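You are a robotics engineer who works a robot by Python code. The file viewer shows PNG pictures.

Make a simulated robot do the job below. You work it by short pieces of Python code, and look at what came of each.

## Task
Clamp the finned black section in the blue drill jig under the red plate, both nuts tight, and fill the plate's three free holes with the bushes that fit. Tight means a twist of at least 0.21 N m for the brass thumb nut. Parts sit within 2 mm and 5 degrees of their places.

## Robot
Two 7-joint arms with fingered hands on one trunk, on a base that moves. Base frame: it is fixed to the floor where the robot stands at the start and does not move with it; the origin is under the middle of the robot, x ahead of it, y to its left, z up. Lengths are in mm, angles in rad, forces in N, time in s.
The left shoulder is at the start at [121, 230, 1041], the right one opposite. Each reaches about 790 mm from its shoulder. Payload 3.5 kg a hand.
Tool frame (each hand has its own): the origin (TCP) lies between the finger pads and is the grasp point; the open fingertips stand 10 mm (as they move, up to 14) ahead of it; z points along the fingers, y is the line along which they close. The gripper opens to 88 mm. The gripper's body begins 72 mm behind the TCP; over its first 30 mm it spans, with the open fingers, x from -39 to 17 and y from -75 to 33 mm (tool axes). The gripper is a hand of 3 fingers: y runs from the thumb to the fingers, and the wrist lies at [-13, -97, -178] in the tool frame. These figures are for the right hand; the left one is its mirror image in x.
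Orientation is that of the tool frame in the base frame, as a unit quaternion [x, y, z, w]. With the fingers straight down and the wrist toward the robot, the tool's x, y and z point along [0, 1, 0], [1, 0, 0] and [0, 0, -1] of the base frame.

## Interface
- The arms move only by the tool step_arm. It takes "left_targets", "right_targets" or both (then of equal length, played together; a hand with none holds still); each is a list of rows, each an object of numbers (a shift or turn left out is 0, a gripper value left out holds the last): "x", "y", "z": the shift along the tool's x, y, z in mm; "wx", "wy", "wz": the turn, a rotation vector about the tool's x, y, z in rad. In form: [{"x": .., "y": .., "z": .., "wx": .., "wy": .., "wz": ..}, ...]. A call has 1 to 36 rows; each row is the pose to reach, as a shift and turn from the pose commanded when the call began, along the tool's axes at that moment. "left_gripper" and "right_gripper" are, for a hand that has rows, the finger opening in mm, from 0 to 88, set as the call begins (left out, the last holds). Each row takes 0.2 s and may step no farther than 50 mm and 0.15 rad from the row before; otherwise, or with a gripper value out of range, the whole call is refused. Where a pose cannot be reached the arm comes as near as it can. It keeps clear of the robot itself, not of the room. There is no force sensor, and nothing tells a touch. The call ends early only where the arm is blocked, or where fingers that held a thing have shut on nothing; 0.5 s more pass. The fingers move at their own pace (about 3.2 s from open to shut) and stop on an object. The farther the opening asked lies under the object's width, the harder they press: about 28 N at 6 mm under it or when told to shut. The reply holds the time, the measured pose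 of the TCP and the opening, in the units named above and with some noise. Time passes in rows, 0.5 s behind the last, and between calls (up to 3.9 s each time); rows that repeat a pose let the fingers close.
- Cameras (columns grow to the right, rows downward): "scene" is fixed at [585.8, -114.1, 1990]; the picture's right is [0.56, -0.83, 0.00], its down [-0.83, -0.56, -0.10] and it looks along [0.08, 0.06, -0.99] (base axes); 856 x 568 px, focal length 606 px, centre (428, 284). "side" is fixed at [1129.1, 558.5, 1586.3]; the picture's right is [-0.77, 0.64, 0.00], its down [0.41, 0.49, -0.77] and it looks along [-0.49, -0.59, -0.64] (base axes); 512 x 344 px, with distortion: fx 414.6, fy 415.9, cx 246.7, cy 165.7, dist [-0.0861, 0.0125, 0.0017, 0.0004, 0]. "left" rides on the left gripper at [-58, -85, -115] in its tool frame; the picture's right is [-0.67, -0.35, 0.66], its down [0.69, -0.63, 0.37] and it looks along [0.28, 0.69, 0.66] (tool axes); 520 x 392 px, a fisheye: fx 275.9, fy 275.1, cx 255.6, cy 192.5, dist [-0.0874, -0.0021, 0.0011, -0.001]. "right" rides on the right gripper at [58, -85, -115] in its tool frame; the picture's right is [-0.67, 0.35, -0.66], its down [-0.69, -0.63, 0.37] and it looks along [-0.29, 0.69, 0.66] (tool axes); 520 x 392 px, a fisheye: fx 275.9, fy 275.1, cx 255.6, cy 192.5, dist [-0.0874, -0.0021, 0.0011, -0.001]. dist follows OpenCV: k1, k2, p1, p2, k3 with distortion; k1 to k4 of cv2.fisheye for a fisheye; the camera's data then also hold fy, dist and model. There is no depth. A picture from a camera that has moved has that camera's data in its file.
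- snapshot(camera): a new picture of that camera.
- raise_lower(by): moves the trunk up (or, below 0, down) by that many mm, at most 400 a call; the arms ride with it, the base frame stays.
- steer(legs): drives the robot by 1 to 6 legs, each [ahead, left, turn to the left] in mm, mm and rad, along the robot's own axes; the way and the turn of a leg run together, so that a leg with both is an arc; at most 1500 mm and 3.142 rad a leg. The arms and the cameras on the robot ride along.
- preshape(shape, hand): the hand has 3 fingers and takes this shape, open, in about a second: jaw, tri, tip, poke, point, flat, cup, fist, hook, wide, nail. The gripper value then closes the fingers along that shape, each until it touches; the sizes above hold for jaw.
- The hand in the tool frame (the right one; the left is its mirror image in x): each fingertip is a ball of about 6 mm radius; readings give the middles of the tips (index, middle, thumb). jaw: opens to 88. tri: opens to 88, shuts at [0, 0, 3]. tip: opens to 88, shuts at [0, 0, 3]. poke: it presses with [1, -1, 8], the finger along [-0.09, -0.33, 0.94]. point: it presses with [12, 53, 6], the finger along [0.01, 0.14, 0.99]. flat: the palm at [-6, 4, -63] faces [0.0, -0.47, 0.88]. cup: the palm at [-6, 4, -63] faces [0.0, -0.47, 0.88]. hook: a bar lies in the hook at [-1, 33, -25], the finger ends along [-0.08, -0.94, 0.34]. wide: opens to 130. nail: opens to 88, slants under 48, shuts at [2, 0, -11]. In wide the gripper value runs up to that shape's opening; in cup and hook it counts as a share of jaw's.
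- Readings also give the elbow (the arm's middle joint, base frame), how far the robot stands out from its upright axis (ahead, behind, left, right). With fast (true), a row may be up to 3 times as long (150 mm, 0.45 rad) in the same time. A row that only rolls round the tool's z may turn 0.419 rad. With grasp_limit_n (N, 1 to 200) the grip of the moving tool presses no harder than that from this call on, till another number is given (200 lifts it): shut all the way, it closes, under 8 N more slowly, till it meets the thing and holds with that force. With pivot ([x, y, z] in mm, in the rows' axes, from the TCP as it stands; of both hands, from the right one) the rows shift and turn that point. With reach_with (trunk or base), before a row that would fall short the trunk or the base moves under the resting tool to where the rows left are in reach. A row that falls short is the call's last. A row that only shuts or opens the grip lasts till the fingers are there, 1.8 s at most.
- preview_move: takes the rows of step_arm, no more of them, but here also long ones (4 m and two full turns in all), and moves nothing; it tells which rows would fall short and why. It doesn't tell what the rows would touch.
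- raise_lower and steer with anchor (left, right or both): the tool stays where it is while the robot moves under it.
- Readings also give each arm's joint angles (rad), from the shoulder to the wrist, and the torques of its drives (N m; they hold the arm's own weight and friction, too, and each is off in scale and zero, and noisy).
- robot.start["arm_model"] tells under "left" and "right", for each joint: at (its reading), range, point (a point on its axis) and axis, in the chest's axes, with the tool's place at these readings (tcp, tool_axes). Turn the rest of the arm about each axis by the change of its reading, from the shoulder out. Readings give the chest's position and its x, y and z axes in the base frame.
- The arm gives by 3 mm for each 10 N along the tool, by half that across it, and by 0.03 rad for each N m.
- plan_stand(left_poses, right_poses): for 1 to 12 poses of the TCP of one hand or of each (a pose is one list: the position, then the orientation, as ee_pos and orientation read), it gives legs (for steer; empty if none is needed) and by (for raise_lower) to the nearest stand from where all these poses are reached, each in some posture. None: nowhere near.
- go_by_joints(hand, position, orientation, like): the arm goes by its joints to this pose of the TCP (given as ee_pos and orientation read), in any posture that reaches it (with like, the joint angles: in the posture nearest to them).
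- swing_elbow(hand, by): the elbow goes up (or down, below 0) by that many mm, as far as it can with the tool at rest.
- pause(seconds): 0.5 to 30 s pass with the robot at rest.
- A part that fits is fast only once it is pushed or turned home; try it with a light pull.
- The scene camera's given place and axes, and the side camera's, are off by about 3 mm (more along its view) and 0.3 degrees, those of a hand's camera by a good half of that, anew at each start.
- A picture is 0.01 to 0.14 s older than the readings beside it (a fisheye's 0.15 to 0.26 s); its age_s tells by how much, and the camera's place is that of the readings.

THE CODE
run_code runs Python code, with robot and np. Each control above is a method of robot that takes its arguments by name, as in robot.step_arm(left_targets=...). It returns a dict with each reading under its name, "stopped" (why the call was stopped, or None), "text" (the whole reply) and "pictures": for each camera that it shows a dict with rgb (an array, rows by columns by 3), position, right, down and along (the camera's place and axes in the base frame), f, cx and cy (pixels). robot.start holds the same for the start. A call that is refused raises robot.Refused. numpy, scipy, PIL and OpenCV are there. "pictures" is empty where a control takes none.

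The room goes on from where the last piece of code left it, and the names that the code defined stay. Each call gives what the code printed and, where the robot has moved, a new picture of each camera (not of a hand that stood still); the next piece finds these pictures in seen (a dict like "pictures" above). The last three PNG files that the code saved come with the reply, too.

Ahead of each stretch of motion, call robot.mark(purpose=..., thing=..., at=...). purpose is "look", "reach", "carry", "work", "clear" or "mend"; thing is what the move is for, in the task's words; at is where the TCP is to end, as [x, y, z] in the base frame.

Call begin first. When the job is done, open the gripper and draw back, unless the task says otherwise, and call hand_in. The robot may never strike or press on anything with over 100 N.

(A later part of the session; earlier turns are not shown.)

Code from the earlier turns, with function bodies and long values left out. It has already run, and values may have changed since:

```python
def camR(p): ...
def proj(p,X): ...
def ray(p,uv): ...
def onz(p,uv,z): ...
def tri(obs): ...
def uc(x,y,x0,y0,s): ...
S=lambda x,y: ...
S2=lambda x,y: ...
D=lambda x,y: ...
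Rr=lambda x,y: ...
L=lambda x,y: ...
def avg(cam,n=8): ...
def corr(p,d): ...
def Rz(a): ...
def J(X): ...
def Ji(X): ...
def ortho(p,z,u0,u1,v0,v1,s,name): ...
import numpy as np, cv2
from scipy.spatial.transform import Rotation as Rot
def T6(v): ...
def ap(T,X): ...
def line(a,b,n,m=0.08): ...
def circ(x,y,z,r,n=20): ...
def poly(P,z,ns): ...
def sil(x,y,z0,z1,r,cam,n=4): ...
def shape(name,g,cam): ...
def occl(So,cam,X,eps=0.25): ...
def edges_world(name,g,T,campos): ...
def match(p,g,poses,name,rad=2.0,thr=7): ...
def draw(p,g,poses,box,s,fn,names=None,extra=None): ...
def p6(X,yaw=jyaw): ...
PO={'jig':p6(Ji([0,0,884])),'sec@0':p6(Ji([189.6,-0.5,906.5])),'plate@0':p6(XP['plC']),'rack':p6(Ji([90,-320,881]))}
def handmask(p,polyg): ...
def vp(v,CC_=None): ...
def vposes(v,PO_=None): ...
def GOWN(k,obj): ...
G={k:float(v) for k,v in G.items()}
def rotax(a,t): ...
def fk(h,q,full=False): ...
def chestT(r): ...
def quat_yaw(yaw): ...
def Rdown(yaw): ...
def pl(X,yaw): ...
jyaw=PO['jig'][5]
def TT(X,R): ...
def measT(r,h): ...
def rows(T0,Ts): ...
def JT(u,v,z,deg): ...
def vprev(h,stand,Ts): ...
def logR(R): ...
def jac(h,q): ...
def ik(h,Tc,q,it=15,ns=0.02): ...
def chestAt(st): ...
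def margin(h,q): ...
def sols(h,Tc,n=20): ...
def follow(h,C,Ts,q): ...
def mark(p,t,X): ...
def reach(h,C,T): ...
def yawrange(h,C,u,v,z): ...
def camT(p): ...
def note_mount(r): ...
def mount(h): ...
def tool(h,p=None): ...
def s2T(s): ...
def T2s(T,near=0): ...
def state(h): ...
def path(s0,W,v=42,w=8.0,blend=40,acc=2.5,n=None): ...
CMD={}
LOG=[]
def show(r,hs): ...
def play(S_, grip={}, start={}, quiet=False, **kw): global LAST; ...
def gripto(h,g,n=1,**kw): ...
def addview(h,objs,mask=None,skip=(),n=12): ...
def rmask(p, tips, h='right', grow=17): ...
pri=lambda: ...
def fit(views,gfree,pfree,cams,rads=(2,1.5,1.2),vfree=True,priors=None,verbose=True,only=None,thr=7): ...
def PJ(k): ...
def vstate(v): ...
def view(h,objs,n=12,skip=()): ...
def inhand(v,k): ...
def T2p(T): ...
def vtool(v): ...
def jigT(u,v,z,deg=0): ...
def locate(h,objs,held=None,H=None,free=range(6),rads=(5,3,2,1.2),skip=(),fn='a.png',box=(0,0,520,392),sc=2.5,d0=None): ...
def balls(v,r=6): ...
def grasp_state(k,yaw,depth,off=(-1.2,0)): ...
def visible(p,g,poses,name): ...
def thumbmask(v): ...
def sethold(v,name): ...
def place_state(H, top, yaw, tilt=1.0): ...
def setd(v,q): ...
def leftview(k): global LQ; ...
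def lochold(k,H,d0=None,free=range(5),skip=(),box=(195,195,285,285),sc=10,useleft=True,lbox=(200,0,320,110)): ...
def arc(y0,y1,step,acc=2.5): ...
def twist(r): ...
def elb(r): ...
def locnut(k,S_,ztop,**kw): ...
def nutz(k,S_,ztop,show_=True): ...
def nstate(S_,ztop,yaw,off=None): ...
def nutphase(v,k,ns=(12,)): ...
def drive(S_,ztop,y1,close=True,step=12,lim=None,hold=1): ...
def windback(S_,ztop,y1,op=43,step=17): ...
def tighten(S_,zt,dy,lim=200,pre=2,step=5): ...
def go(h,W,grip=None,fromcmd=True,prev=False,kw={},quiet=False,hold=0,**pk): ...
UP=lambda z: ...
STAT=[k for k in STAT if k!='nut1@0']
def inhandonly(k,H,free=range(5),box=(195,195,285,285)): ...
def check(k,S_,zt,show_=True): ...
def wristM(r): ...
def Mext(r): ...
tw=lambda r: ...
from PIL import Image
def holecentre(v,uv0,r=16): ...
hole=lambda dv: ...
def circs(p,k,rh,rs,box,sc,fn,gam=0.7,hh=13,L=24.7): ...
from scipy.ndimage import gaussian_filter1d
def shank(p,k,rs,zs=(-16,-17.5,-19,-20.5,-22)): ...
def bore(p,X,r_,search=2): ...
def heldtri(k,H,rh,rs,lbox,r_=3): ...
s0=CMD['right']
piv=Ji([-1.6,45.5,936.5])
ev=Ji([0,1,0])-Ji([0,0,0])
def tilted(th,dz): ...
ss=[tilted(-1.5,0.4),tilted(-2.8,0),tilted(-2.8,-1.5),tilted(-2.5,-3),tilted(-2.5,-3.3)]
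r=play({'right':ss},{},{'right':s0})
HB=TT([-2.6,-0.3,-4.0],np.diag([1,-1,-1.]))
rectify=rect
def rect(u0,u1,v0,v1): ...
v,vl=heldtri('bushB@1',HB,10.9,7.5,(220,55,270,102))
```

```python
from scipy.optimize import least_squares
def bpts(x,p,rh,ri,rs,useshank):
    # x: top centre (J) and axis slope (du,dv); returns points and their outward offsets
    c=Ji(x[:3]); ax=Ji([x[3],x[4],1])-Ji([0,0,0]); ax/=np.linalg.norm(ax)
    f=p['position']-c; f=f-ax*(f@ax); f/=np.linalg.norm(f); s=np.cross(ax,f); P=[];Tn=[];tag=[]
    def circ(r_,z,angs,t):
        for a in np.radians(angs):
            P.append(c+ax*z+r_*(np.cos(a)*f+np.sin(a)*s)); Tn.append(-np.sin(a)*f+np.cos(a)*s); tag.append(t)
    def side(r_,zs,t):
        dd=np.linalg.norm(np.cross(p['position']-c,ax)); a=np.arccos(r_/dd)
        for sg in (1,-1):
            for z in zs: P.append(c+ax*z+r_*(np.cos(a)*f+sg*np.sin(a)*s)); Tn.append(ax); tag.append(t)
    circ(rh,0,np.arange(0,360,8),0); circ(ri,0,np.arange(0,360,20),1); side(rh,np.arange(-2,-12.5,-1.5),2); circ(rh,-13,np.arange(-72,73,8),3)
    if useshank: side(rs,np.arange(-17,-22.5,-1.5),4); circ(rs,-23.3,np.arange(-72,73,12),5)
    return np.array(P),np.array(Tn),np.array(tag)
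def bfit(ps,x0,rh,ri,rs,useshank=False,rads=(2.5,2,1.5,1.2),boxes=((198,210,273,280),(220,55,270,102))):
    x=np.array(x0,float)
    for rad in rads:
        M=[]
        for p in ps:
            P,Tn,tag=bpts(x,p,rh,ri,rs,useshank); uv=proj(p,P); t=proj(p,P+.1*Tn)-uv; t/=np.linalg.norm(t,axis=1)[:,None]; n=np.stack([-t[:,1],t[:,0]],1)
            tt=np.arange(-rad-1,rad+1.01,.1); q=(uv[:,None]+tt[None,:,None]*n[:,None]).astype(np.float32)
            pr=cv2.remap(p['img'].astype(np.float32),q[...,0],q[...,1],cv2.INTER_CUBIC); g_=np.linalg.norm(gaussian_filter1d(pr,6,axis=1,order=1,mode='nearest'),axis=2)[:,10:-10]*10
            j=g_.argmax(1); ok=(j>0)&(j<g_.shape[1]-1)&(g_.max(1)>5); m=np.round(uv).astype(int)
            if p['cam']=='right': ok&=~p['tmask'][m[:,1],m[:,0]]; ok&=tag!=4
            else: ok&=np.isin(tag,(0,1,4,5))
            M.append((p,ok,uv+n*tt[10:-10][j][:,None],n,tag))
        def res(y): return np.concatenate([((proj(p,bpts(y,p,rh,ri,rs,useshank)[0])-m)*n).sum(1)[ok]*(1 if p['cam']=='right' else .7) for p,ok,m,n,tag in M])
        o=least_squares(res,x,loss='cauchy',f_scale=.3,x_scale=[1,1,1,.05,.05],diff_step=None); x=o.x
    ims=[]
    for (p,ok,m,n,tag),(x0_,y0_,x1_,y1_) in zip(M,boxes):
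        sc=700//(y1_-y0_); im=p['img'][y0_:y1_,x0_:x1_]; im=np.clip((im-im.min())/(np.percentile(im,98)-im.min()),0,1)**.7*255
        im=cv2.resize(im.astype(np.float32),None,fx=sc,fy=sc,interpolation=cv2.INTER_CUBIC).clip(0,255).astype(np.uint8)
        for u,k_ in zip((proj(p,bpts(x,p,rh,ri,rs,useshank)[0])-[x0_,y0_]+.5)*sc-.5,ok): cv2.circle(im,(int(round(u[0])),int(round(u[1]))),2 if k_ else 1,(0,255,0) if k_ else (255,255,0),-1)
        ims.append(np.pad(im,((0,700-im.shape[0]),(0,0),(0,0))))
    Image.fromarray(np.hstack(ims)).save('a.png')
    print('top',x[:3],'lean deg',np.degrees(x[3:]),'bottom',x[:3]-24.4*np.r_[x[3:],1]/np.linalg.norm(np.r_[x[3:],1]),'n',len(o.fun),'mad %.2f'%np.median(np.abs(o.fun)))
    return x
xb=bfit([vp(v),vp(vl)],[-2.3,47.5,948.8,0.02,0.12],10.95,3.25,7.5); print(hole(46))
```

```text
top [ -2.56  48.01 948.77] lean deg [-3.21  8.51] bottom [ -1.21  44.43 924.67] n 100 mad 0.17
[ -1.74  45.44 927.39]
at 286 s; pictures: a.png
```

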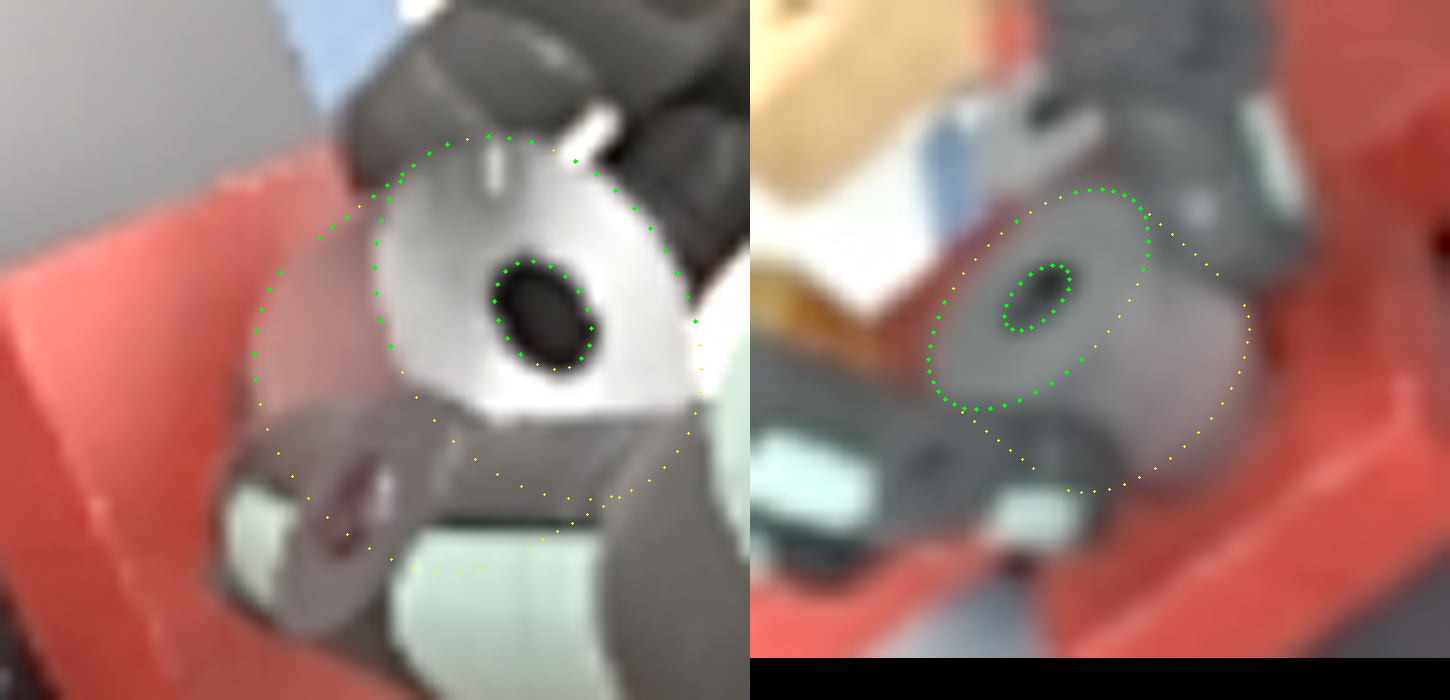

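```python
def upright(v,x,top,frac=1.0,yaw=30):
    ax=Ji([x[3],x[4],1])-Ji([0,0,0]); ax/=np.linalg.norm(ax); w_=np.cross(ax,[0,0,1]); n=np.linalg.norm(w_)
    R=Rot.from_rotvec(w_/n*np.arcsin(n)*frac).as_matrix(); gpt=Ji(x[:3])-8*ax
    return T2s(TT(Ji(top)-[0,0,8],R)@TT(-gpt,np.eye(3))@vtool(v),yaw)
s0=CMD['right']; t=upright(v,xb,hole(46)+[0,0,21.6],0.85)-[-0.1,0.8,1.4,0,0.2,0]; t[3]=30; print(s0,t)
ss=[s0+(t-s0)*np.array([a,a,min(1,2*a),a,a,a]) for a in (.25,.55,.85,1,1)]
tx=robot.preview_move(right_targets=rows(s2T(s0),[s2T(s) for s in ss+[t+UP(-10)]]))['text']; print(tx)
if tx.startswith('every'):
    mark('mend','bush for the left hole',Ji(t[:3]))
    r=play({'right':ss},{},{'right':s0}); print(Mext(r))
    HB=TT([-2.0,0,-5.5],np.diag([1,-1,-1.]))
    v,vl=heldtri('bushB@1',HB,10.9,7.5,(220,55,270,102)); print(hole(46))
    xb=bfit([vp(v),vp(vl)],np.r_[PJ('bushB@1')[:3],0,0.0],10.95,3.25,7.5)
    Image.fromarray(rectify(vp(vl),Ji(hole(46)),hw=24,z0=-20,sc=16)).save('b.png'); Image.fromarray(rectify(vp(v),Ji(hole(46)),z0=-14,z1=36,sc=16)).save('c.png')
```

```text
[ -2.68  47.23 939.53  30.     0.    -2.5 ] [ -2.6   46.74 942.18  30.     7.23  -0.05]
every row is in reach
right fingertips at the last pose, as now bent (base frame): [[635.0, 87.0, 929.0], [647.0, 79.0, 928.0], [622.0, 66.0, 928.0]]
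t 286.7 stopped None ["right joints allow a turn about the tool's z of: [1.047, -4.538]"]
right at [ -3.5   46.35 945.41  30.19   7.22   0.02] cmd [ -2.6   46.74 942.18  30.     7.23  -0.05] open 14.0 [[6.2, 11.5, 3.1], [-9.4, 13.0, 2.4], [-0.2, -13.3, 2.0]] 
  q [0.733, 0.906, -1.208, 2.199, 0.693, -1.443, 1.831] tau [7.17, 4.54, 3.64, 1.29, 0.0, -0.19, -0.01]
[ 0.42 -0.29  0.14]
with the known height in the hand [ -2.9   45.03 949.99]
triangulated [ -2.29  45.05 949.34] miss px 0.89 inhand [-2.12 -0.19 -4.87] vstate [ -3.19  47.51 944.72  30.33   6.43  -0.12] -cmd [-0.59  0.77  2.54]
[ -1.74  45.44 927.39]
top [ -2.07  45.24 950.05] lean deg [-1.18  1.44] bottom [ -1.57  44.63 925.66] n 102 mad 0.26
right of picture in J [0.94 0.35 0.  ]
right of picture in J [-0.04  1.    0.  ]
at 287 s; pictures: scene, right, side, a.png, b.png, c.png
```

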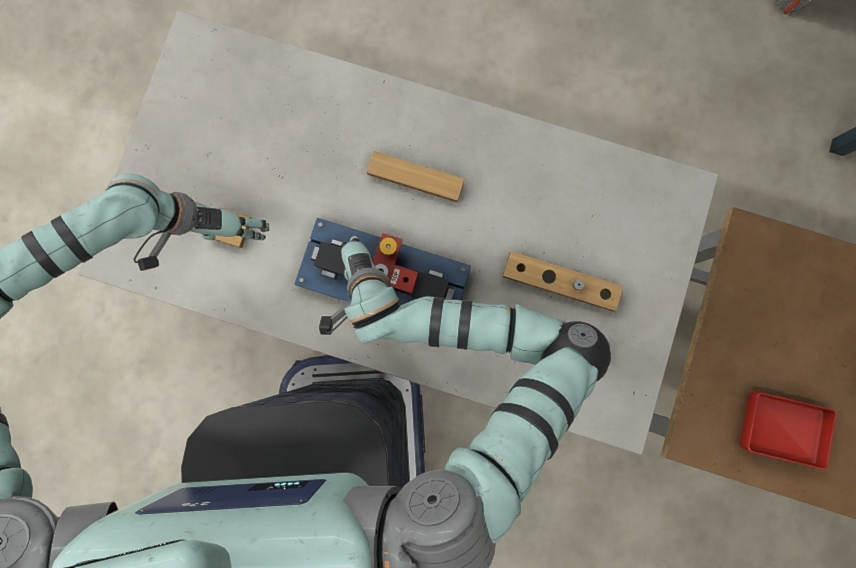

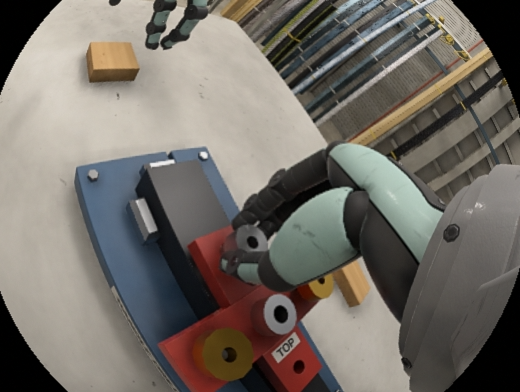

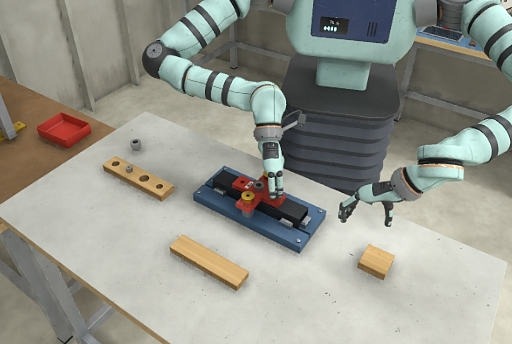

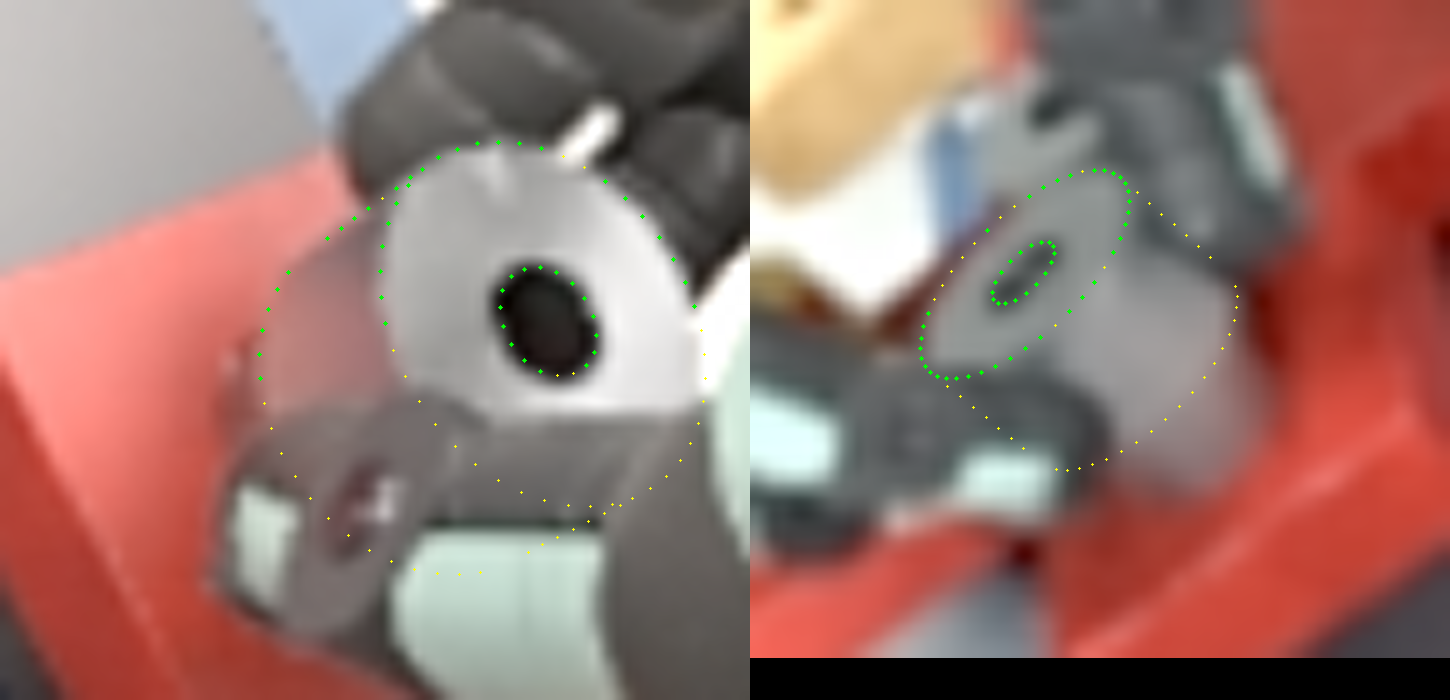

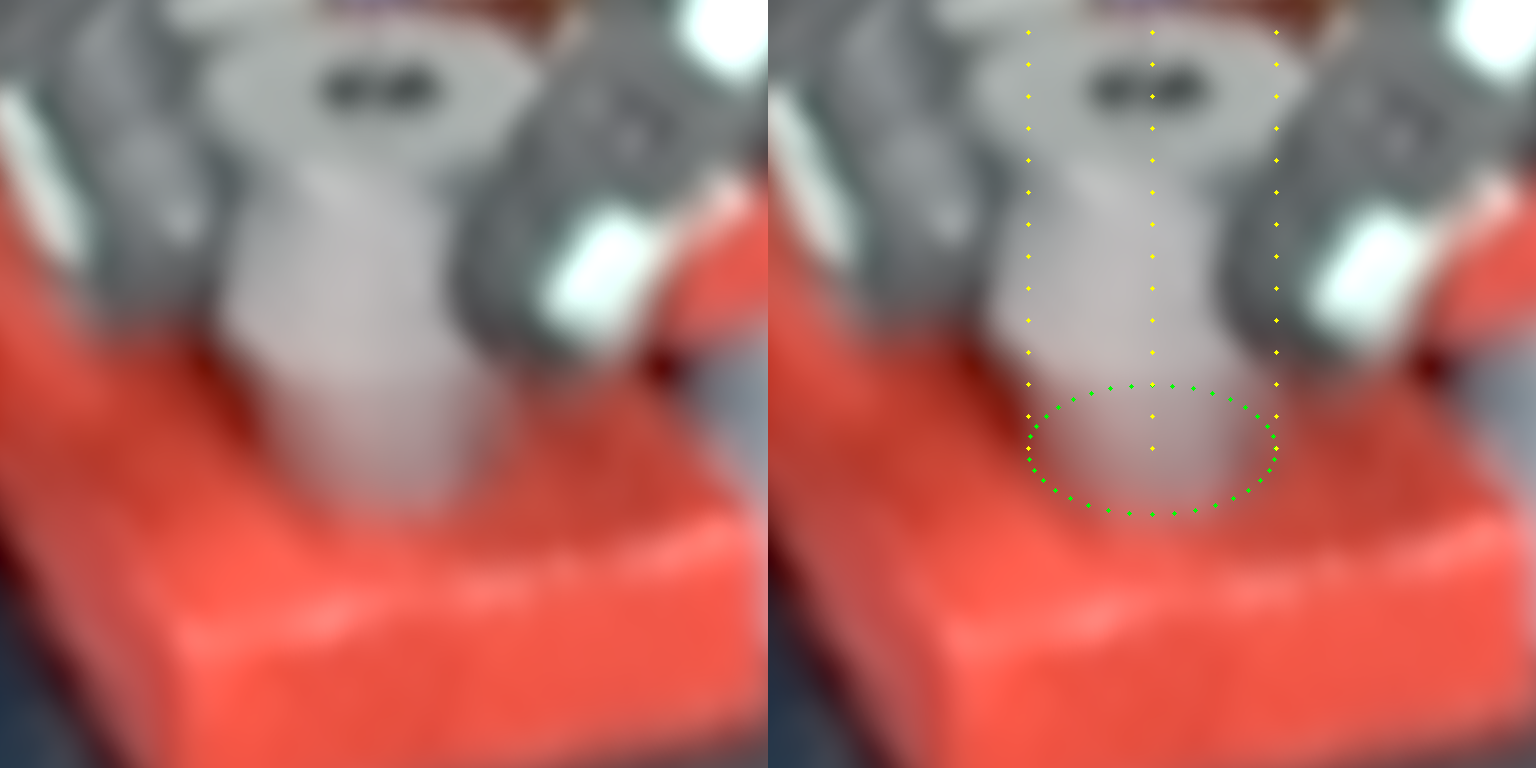

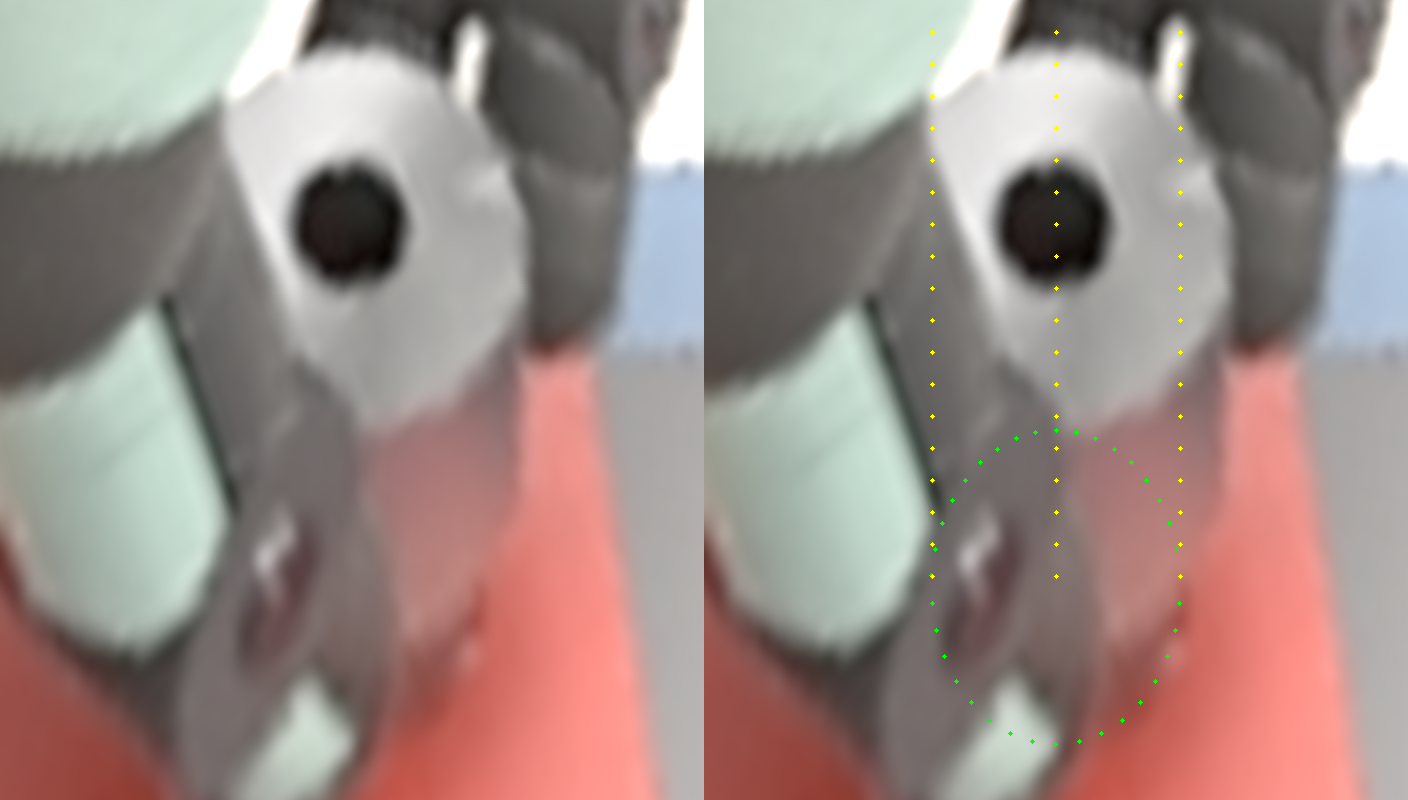

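```python
s0=CMD['right']
ss=[s0+x for x in np.array([[0,0.2,1.5,0,0.2,0],[0.1,0.9,1.9,0,0.4,.2],[0.1,1.4,1.8,0,0.5,.4],[0.1,1.4,0.6,0,0.6,.5],[0.1,1.2,-1.0,0,0.6,.5],[0.1,1.0,-2.2,0,0.6,.5],[0.1,1.0,-2.4,0,0.6,.5]])]
r=play({'right':ss},{},{'right':s0}); print(Mext(r))
HB=TT([-2.0,0,-5.2],np.diag([1,-1,-1.]))
v,vl=heldtri('bushB@1',HB,10.9,7.5,(220,55,270,102)); print(hole(46))
xb=bfit([vp(v),vp(vl)],np.r_[PJ('bushB@1')[:3],0,0.0],10.95,3.4,7.5)
Image.fromarray(rectify(vp(vl),Ji(hole(46)),hw=24,z0=-20,sc=16)).save('b.png'); Image.fromarray(rectify(vp(v),Ji(hole(46)),z0=-14,z1=36,sc=16)).save('c.png')
```

```text
t 288.2 stopped None ["right joints allow a turn about the tool's z of: [1.222, -4.712]"]
right at [ -2.33  50.1  940.74  30.19   7.65   0.26] cmd [ -2.5   47.74 939.78  30.     7.83   0.45] open 14.0 [[3.1, 11.0, 3.8], [-8.2, 12.7, 4.6], [1.4, -11.9, 1.6]] 
  q [0.728, 0.899, -1.208, 2.187, 0.679, -1.424, 1.826] tau [6.37, 3.75, 2.57, 1.49, 0.26, 0.19, -0.03]
[ 0.65  0.03 -0.12]
with the known height in the hand [  0.94  44.99 947.3 ]
triangulated [ -0.55  44.92 948.85] miss px 0.85 inhand [-3.57  0.09 -6.94] vstate [ -2.45  48.86 942.38  30.14   7.66   0.26] -cmd [0.05 1.11 2.6 ]
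[ -1.74  45.44 927.39]
top [  0.65  45.4  948.93] lean deg [5.96 0.92] bottom [ -1.88  45.01 924.67] n 91 mad 0.16
right of picture in J [0.94 0.35 0.  ]
right of picture in J [-0.05  1.    0.  ]
at 288 s; pictures: scene, right, side, a.png, b.png, c.png
```

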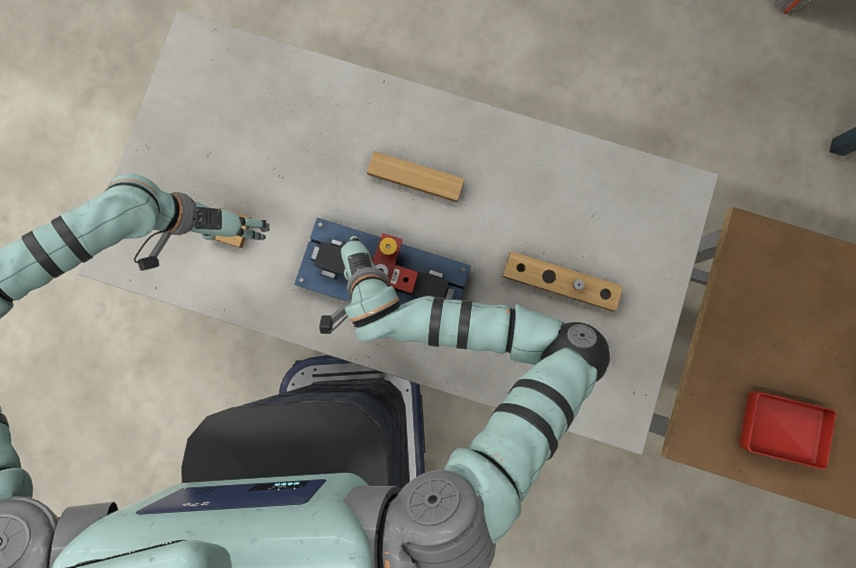

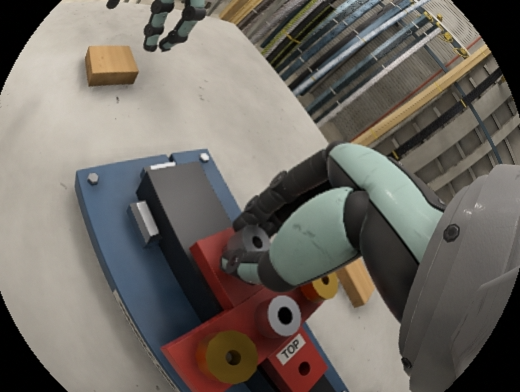

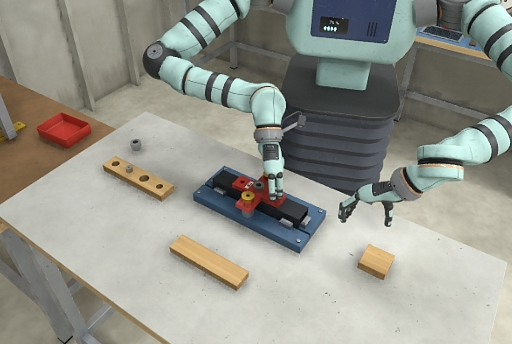

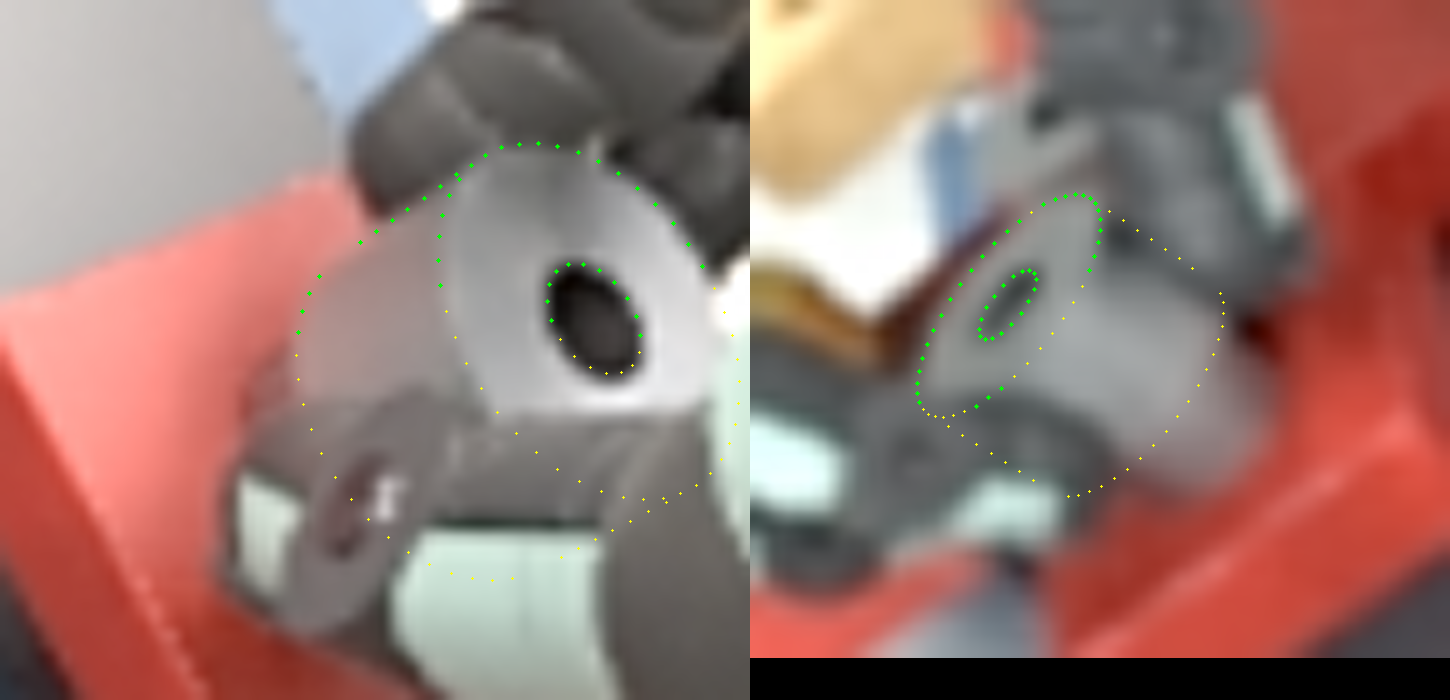

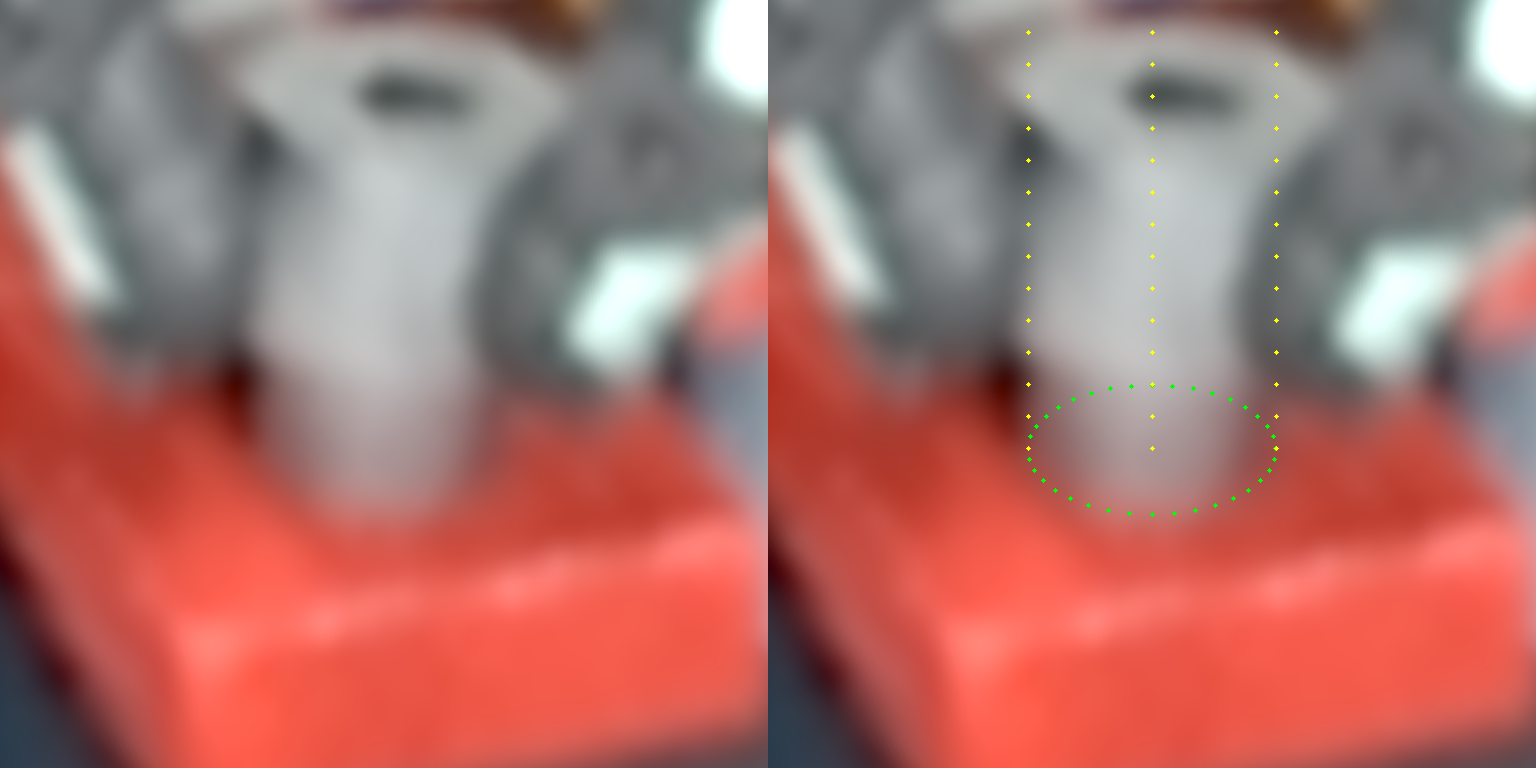

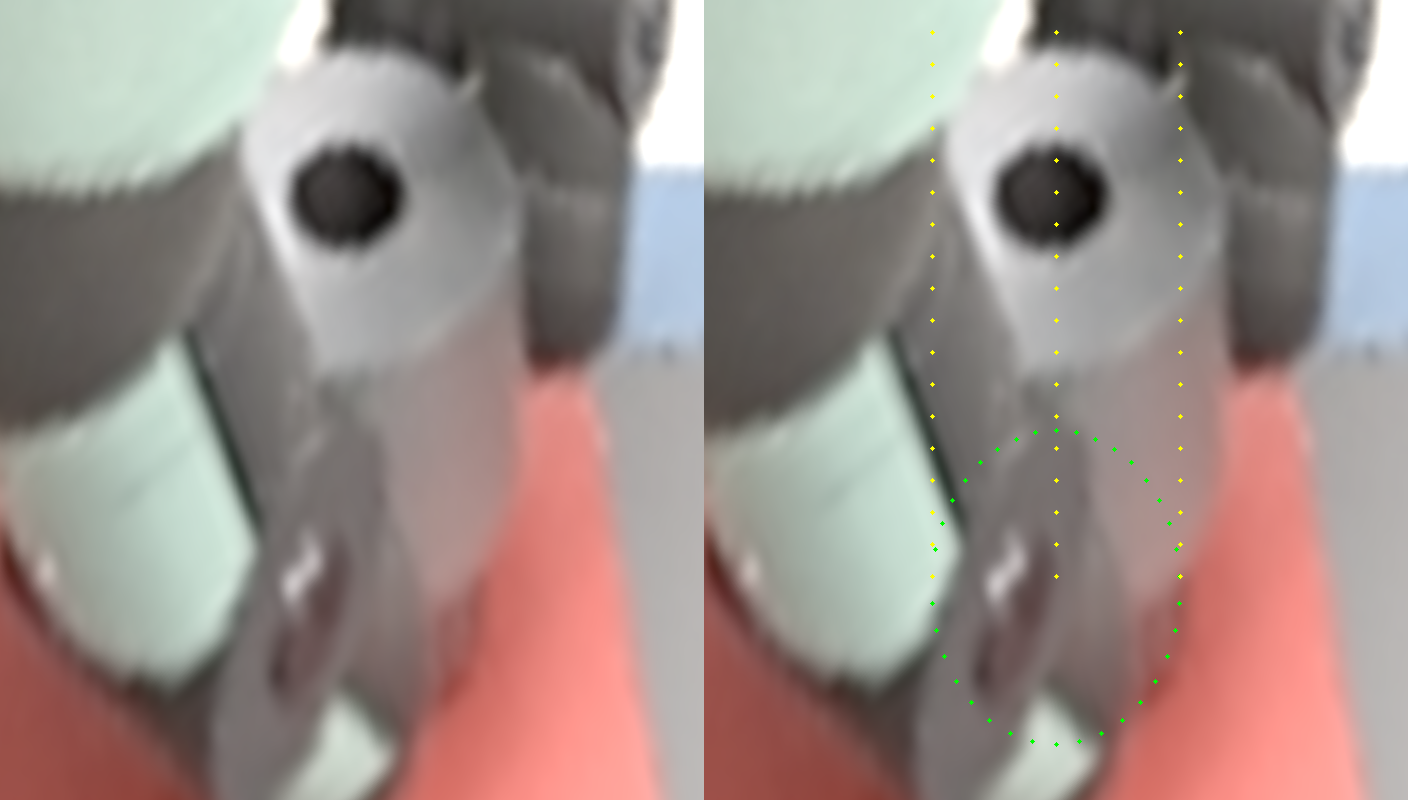

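```python
s0=CMD['right']; piv=Ji([-1.0,45.2,935])-[0,0,2.5]
def tilted(th,dz,dv=0):
    R=Rot.from_rotvec(ev*np.radians(th)).as_matrix()
    return T2s(TT(piv+[0,0,dz],R)@TT(-piv,np.eye(3))@s2T(s0),30)+[0,dv,0,0,0,0]
ss=[tilted(-1,1.3),tilted(-2.5,1.8,.1),tilted(-4,1.8,.2),tilted(-5.3,1.5,.2),tilted(-5.6,1.0,.2),tilted(-5.6,0.6,.2),tilted(-5.6,0.6,.2)]
print(np.round(ss,2))
r=play({'right':ss},{},{'right':s0}); print(Mext(r))
def lookB(HB):
    global v,vl,xb
    v,vl=heldtri('bushB@1',HB,10.9,7.5,(220,55,270,102)); print(hole(46))
    xb=bfit([vp(v),vp(vl)],np.r_[PJ('bushB@1')[:3],0,0.0],10.95,3.4,7.5)
    Image.fromarray(rectify(vp(vl),Ji(hole(46)),hw=24,z0=-20,sc=16)).save('b.png'); Image.fromarray(rectify(vp(v),Ji(hole(46)),z0=-14,z1=36,sc=16)).save('c.png')
lookB(TT([-3.0,0.3,-6.3],np.diag([1,-1,-1.])))
```

```text
[[ -2.62  47.74 941.05  30.07   7.83  -0.54]
 [ -2.81  47.84 941.5   30.17   7.83  -2.03]
 [ -3.    47.94 941.45  30.27   7.83  -3.53]
 [ -3.16  47.94 941.11  30.36   7.83  -4.82]
 [ -3.2   47.94 940.6   30.38   7.84  -5.12]
 [ -3.2   47.94 940.2   30.38   7.84  -5.12]
 [ -3.2   47.94 940.2   30.38   7.84  -5.12]]
t 289.9 stopped None ["right joints allow a turn about the tool's z of: [1.396, -4.363]"]
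right at [ -4.54  49.21 940.15  30.63   7.94  -4.77] cmd [ -3.2   47.94 940.2   30.38   7.84  -5.12] open 12.3 [[4.1, 10.1, 4.5], [-9.9, 13.3, 3.3], [0.4, -13.9, 2.7]] 
  q [0.698, 0.885, -1.232, 2.208, 0.557, -1.47, 1.862] tau [7.72, 4.71, 4.4, 1.85, -0.54, -0.17, 0.02]
[-0.2  -0.12  0.05]
with the known height in the hand [ -1.6   44.06 947.63]
triangulated [ -1.6   44.06 947.63] miss px 0.66 inhand [-4.35 -0.04 -6.45] vstate [ -3.26  48.69 941.59  30.54   7.92  -4.74] -cmd [-0.06  0.75  1.4 ]
[ -1.74  45.44 927.39]
top [ -1.54  44.23 947.63] lean deg [-0.01 -2.51] bottom [ -1.54  45.29 923.25] n 94 mad 0.14
right of picture in J [0.94 0.35 0.  ]
right of picture in J [-0.06  1.    0.  ]
at 290 s; pictures: scene, right, side, a.png, b.png, c.png
```

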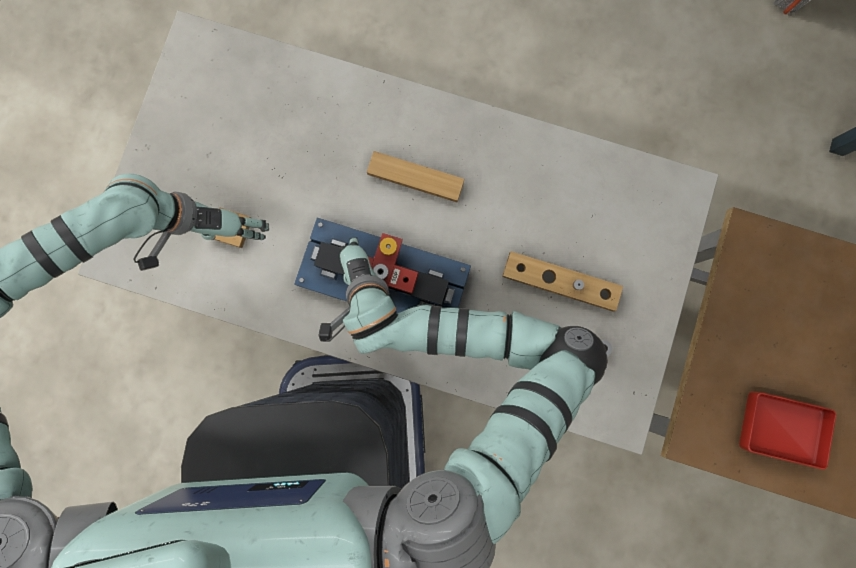

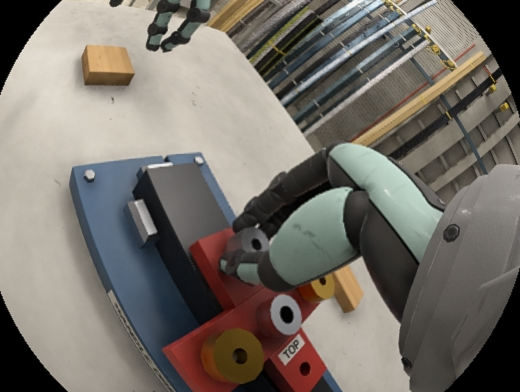

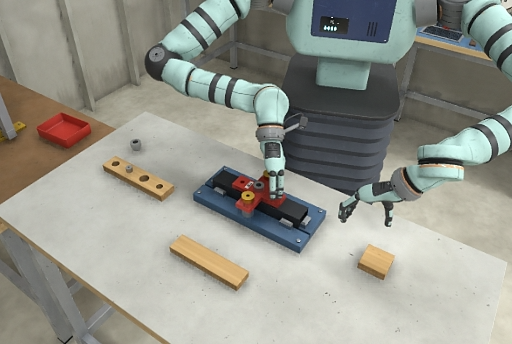

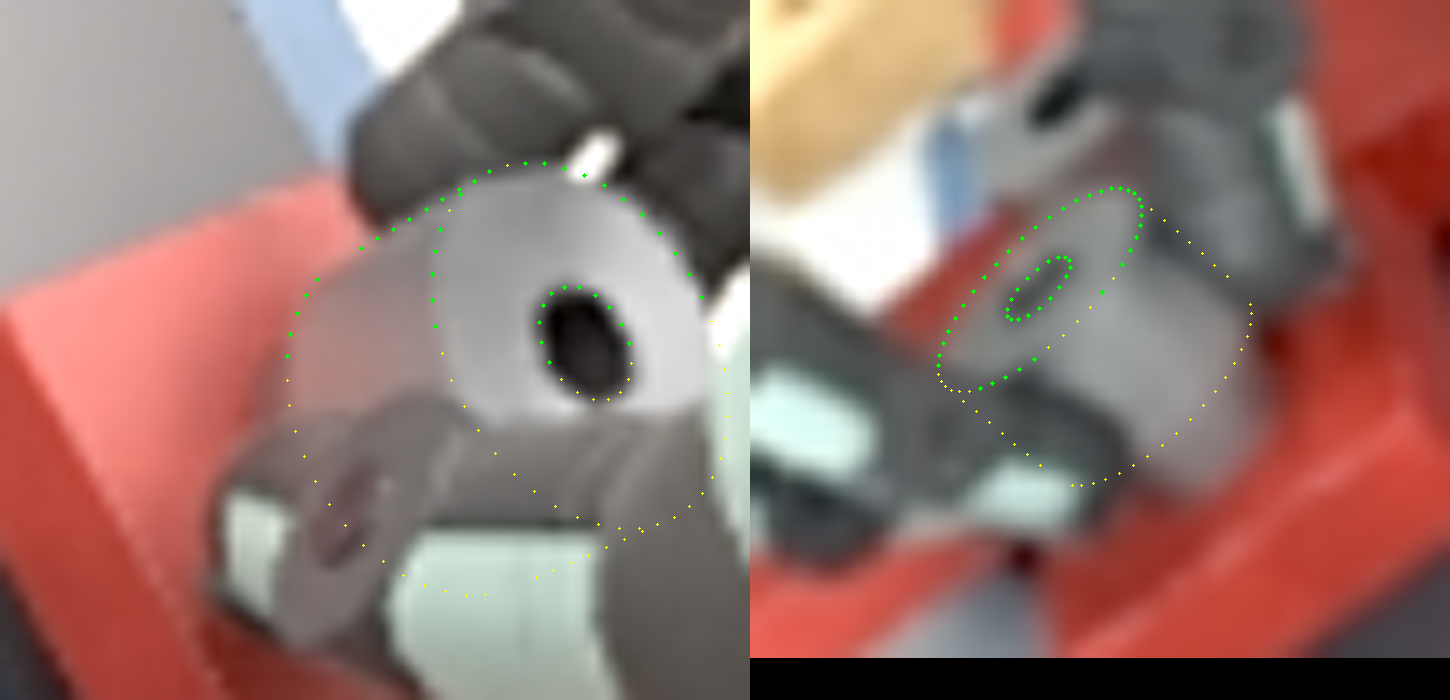

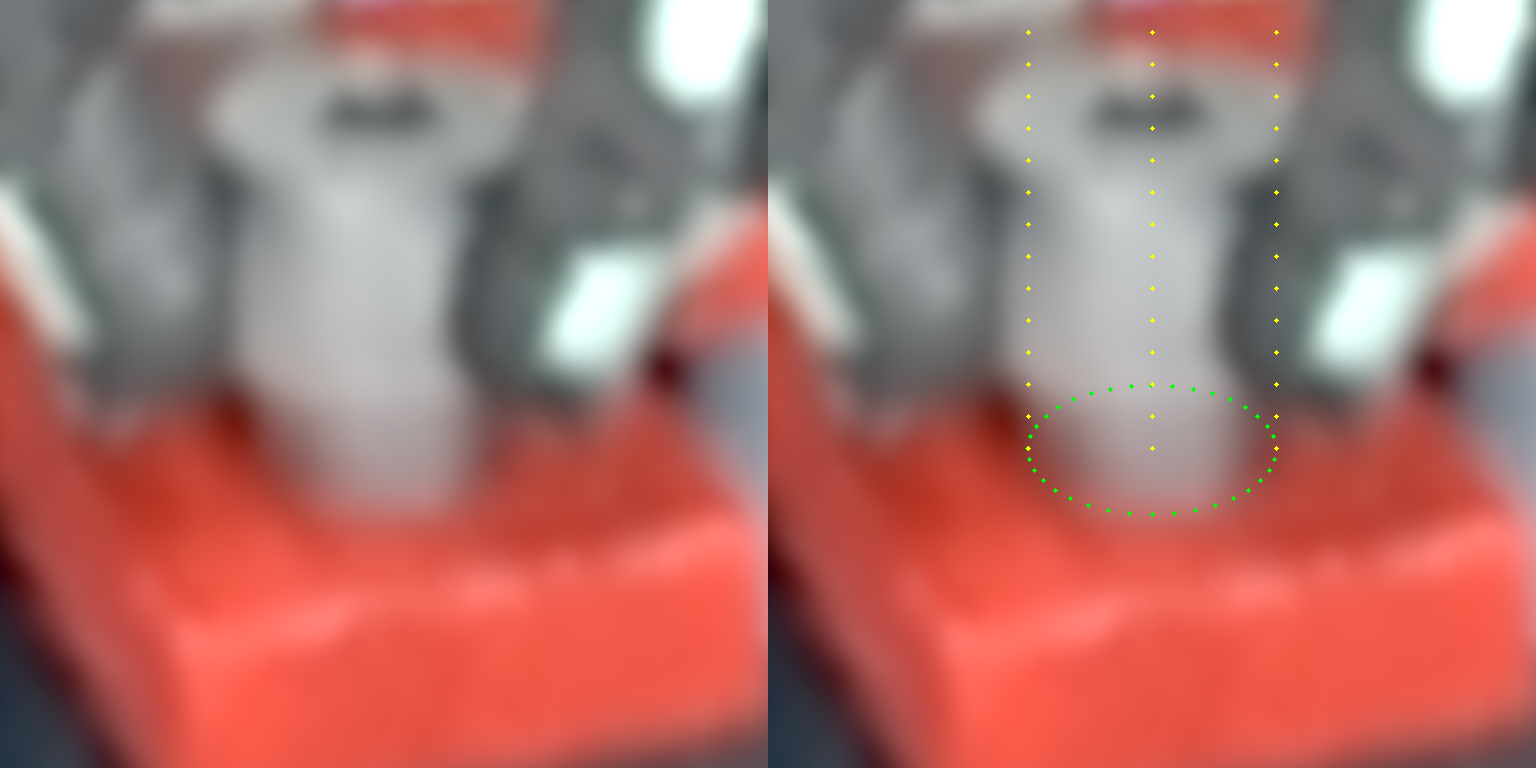

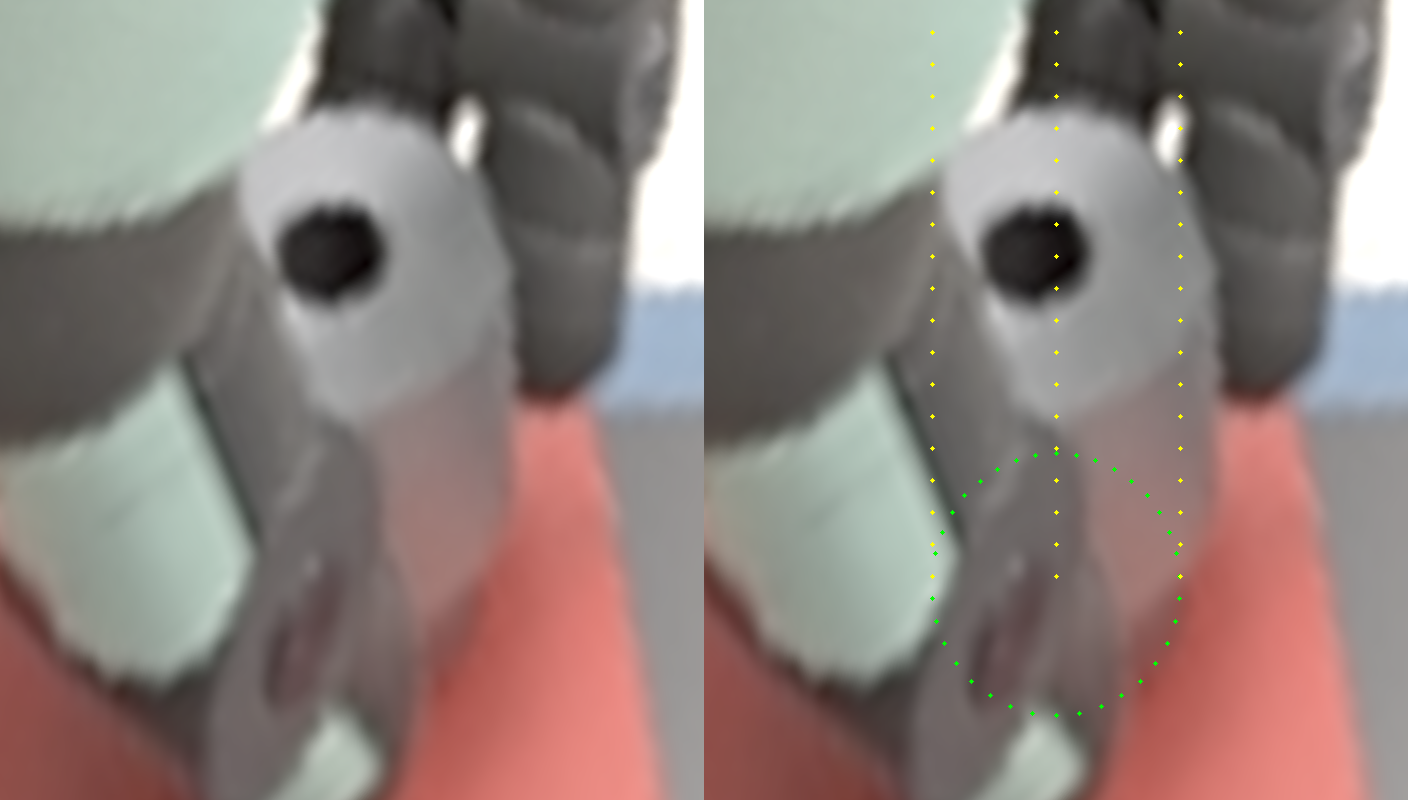

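```python
s0=CMD['right']
mark('work','bush for the left hole',Ji(s0[:3]+[0,1,-3]))
ss=[s0+x for x in np.array([[0,0.4,-1.0,0,-1.2,0],[0,0.7,-2.6,0,-2.2,0.2],[0,0.7,-3.4,0,-2.4,0.3]])]
r=play({'right':ss},{},{'right':s0}); print(Mext(r))
lookB(TT([-4.3,0,-6.5],np.diag([1,-1,-1.])))
if xb[2]<945.8:
    s0=CMD['right']; t=np.r_[-2.8,48,944,30,0,0]
    mark('clear','bush for the left hole',Ji(t[:3]+[0,0,25]))
    r=play({'right':[s0+(t-s0)*a for a in (0.05,.25,.65,1)]},{'right':31},{'right':s0})
    PO['bushB@2']=p6(Ji(hole(46)+[0,0,13.1])); v=locate('right',STAT,fn=None); lookB(inhand(v,'bushB@2'))
```

```text
t 291.0 stopped None ["right joints allow a turn about the tool's z of: [1.396, -4.189]"]
right at [ -3.79  49.49 939.36  30.64   5.59  -4.81] cmd [ -3.2   48.64 936.8   30.38   5.44  -4.82] open 12.3 [[5.7, 9.6, 4.2], [-8.3, 12.1, 4.5], [0.4, -14.4, 1.4]] 
  q [0.712, 0.862, -1.237, 2.196, 0.599, -1.522, 1.852] tau [6.94, 5.43, 2.86, 1.12, 0.1, -0.27, -0.08]
[ 0.56 -0.41  0.14]
with the known height in the hand [ -2.59  44.76 945.04]
triangulated [ -2.25  44.76 944.74] miss px 0.39 inhand [-4.38 -0.08 -6.21] vstate [ -3.9   49.16 938.77  30.62   5.55  -4.82] -cmd [-0.7   0.52  1.98]
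[ -1.74  45.44 927.39]
top [ -2.03  45.23 945.16] lean deg [-1.55 -0.14] bottom [ -1.37  45.28 920.77] n 99 mad 0.14
right of picture in J [0.94 0.35 0.  ]
right of picture in J [-0.01  1.    0.  ]
t 293.0 stopped None ["right joints allow a turn about the tool's z of: [0.873, -1.047]"]
right at [ -2.15  46.77 942.92  30.19   0.23   0.  ] cmd [ -2.8  48.  944.   30.    0.    0. ] open 31.2 [[4.9, 22.1, 2.9], [-8.1, 21.7, 2.5], [-0.3, -21.5, 2.8]] 
  q [0.777, 0.843, -1.211, 2.169, 0.827, -1.618, 1.827] tau [8.56, 3.38, 4.67, 2.05, -0.4, 0.11, 0.01]
n 221 mad px 0.203 [0.2]
 d right [-0.55 -0.72 -0.84 -0.04 -0.13 -0.62] in J [-0.83  0.79  0.46]
vstate [ -2.98  47.57 943.38  30.16   0.25  -0.  ] cmd [ -2.8  48.  944.   30.    0.    0. ]
with the known height in the hand [ -1.59  45.33 940.51]
triangulated [ -1.68  45.34 940.61] miss px 0.01 inhand [-2.6   0.01  2.79] vstate [ -2.99  47.57 943.41  30.16   0.25  -0.  ] -cmd [-0.19 -0.43 -0.59]
[ -1.74  45.44 927.39]
top [ -1.56  45.2  940.55] lean deg [-0.42  0.01] bottom [ -1.38  45.2  916.15] n 116 mad 0.13
right of picture in J [0.94 0.35 0.  ]
right of picture in J [0.08 1.   0.  ]
at 293 s; pictures: scene, right, side, a.png, b.png, c.png
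```

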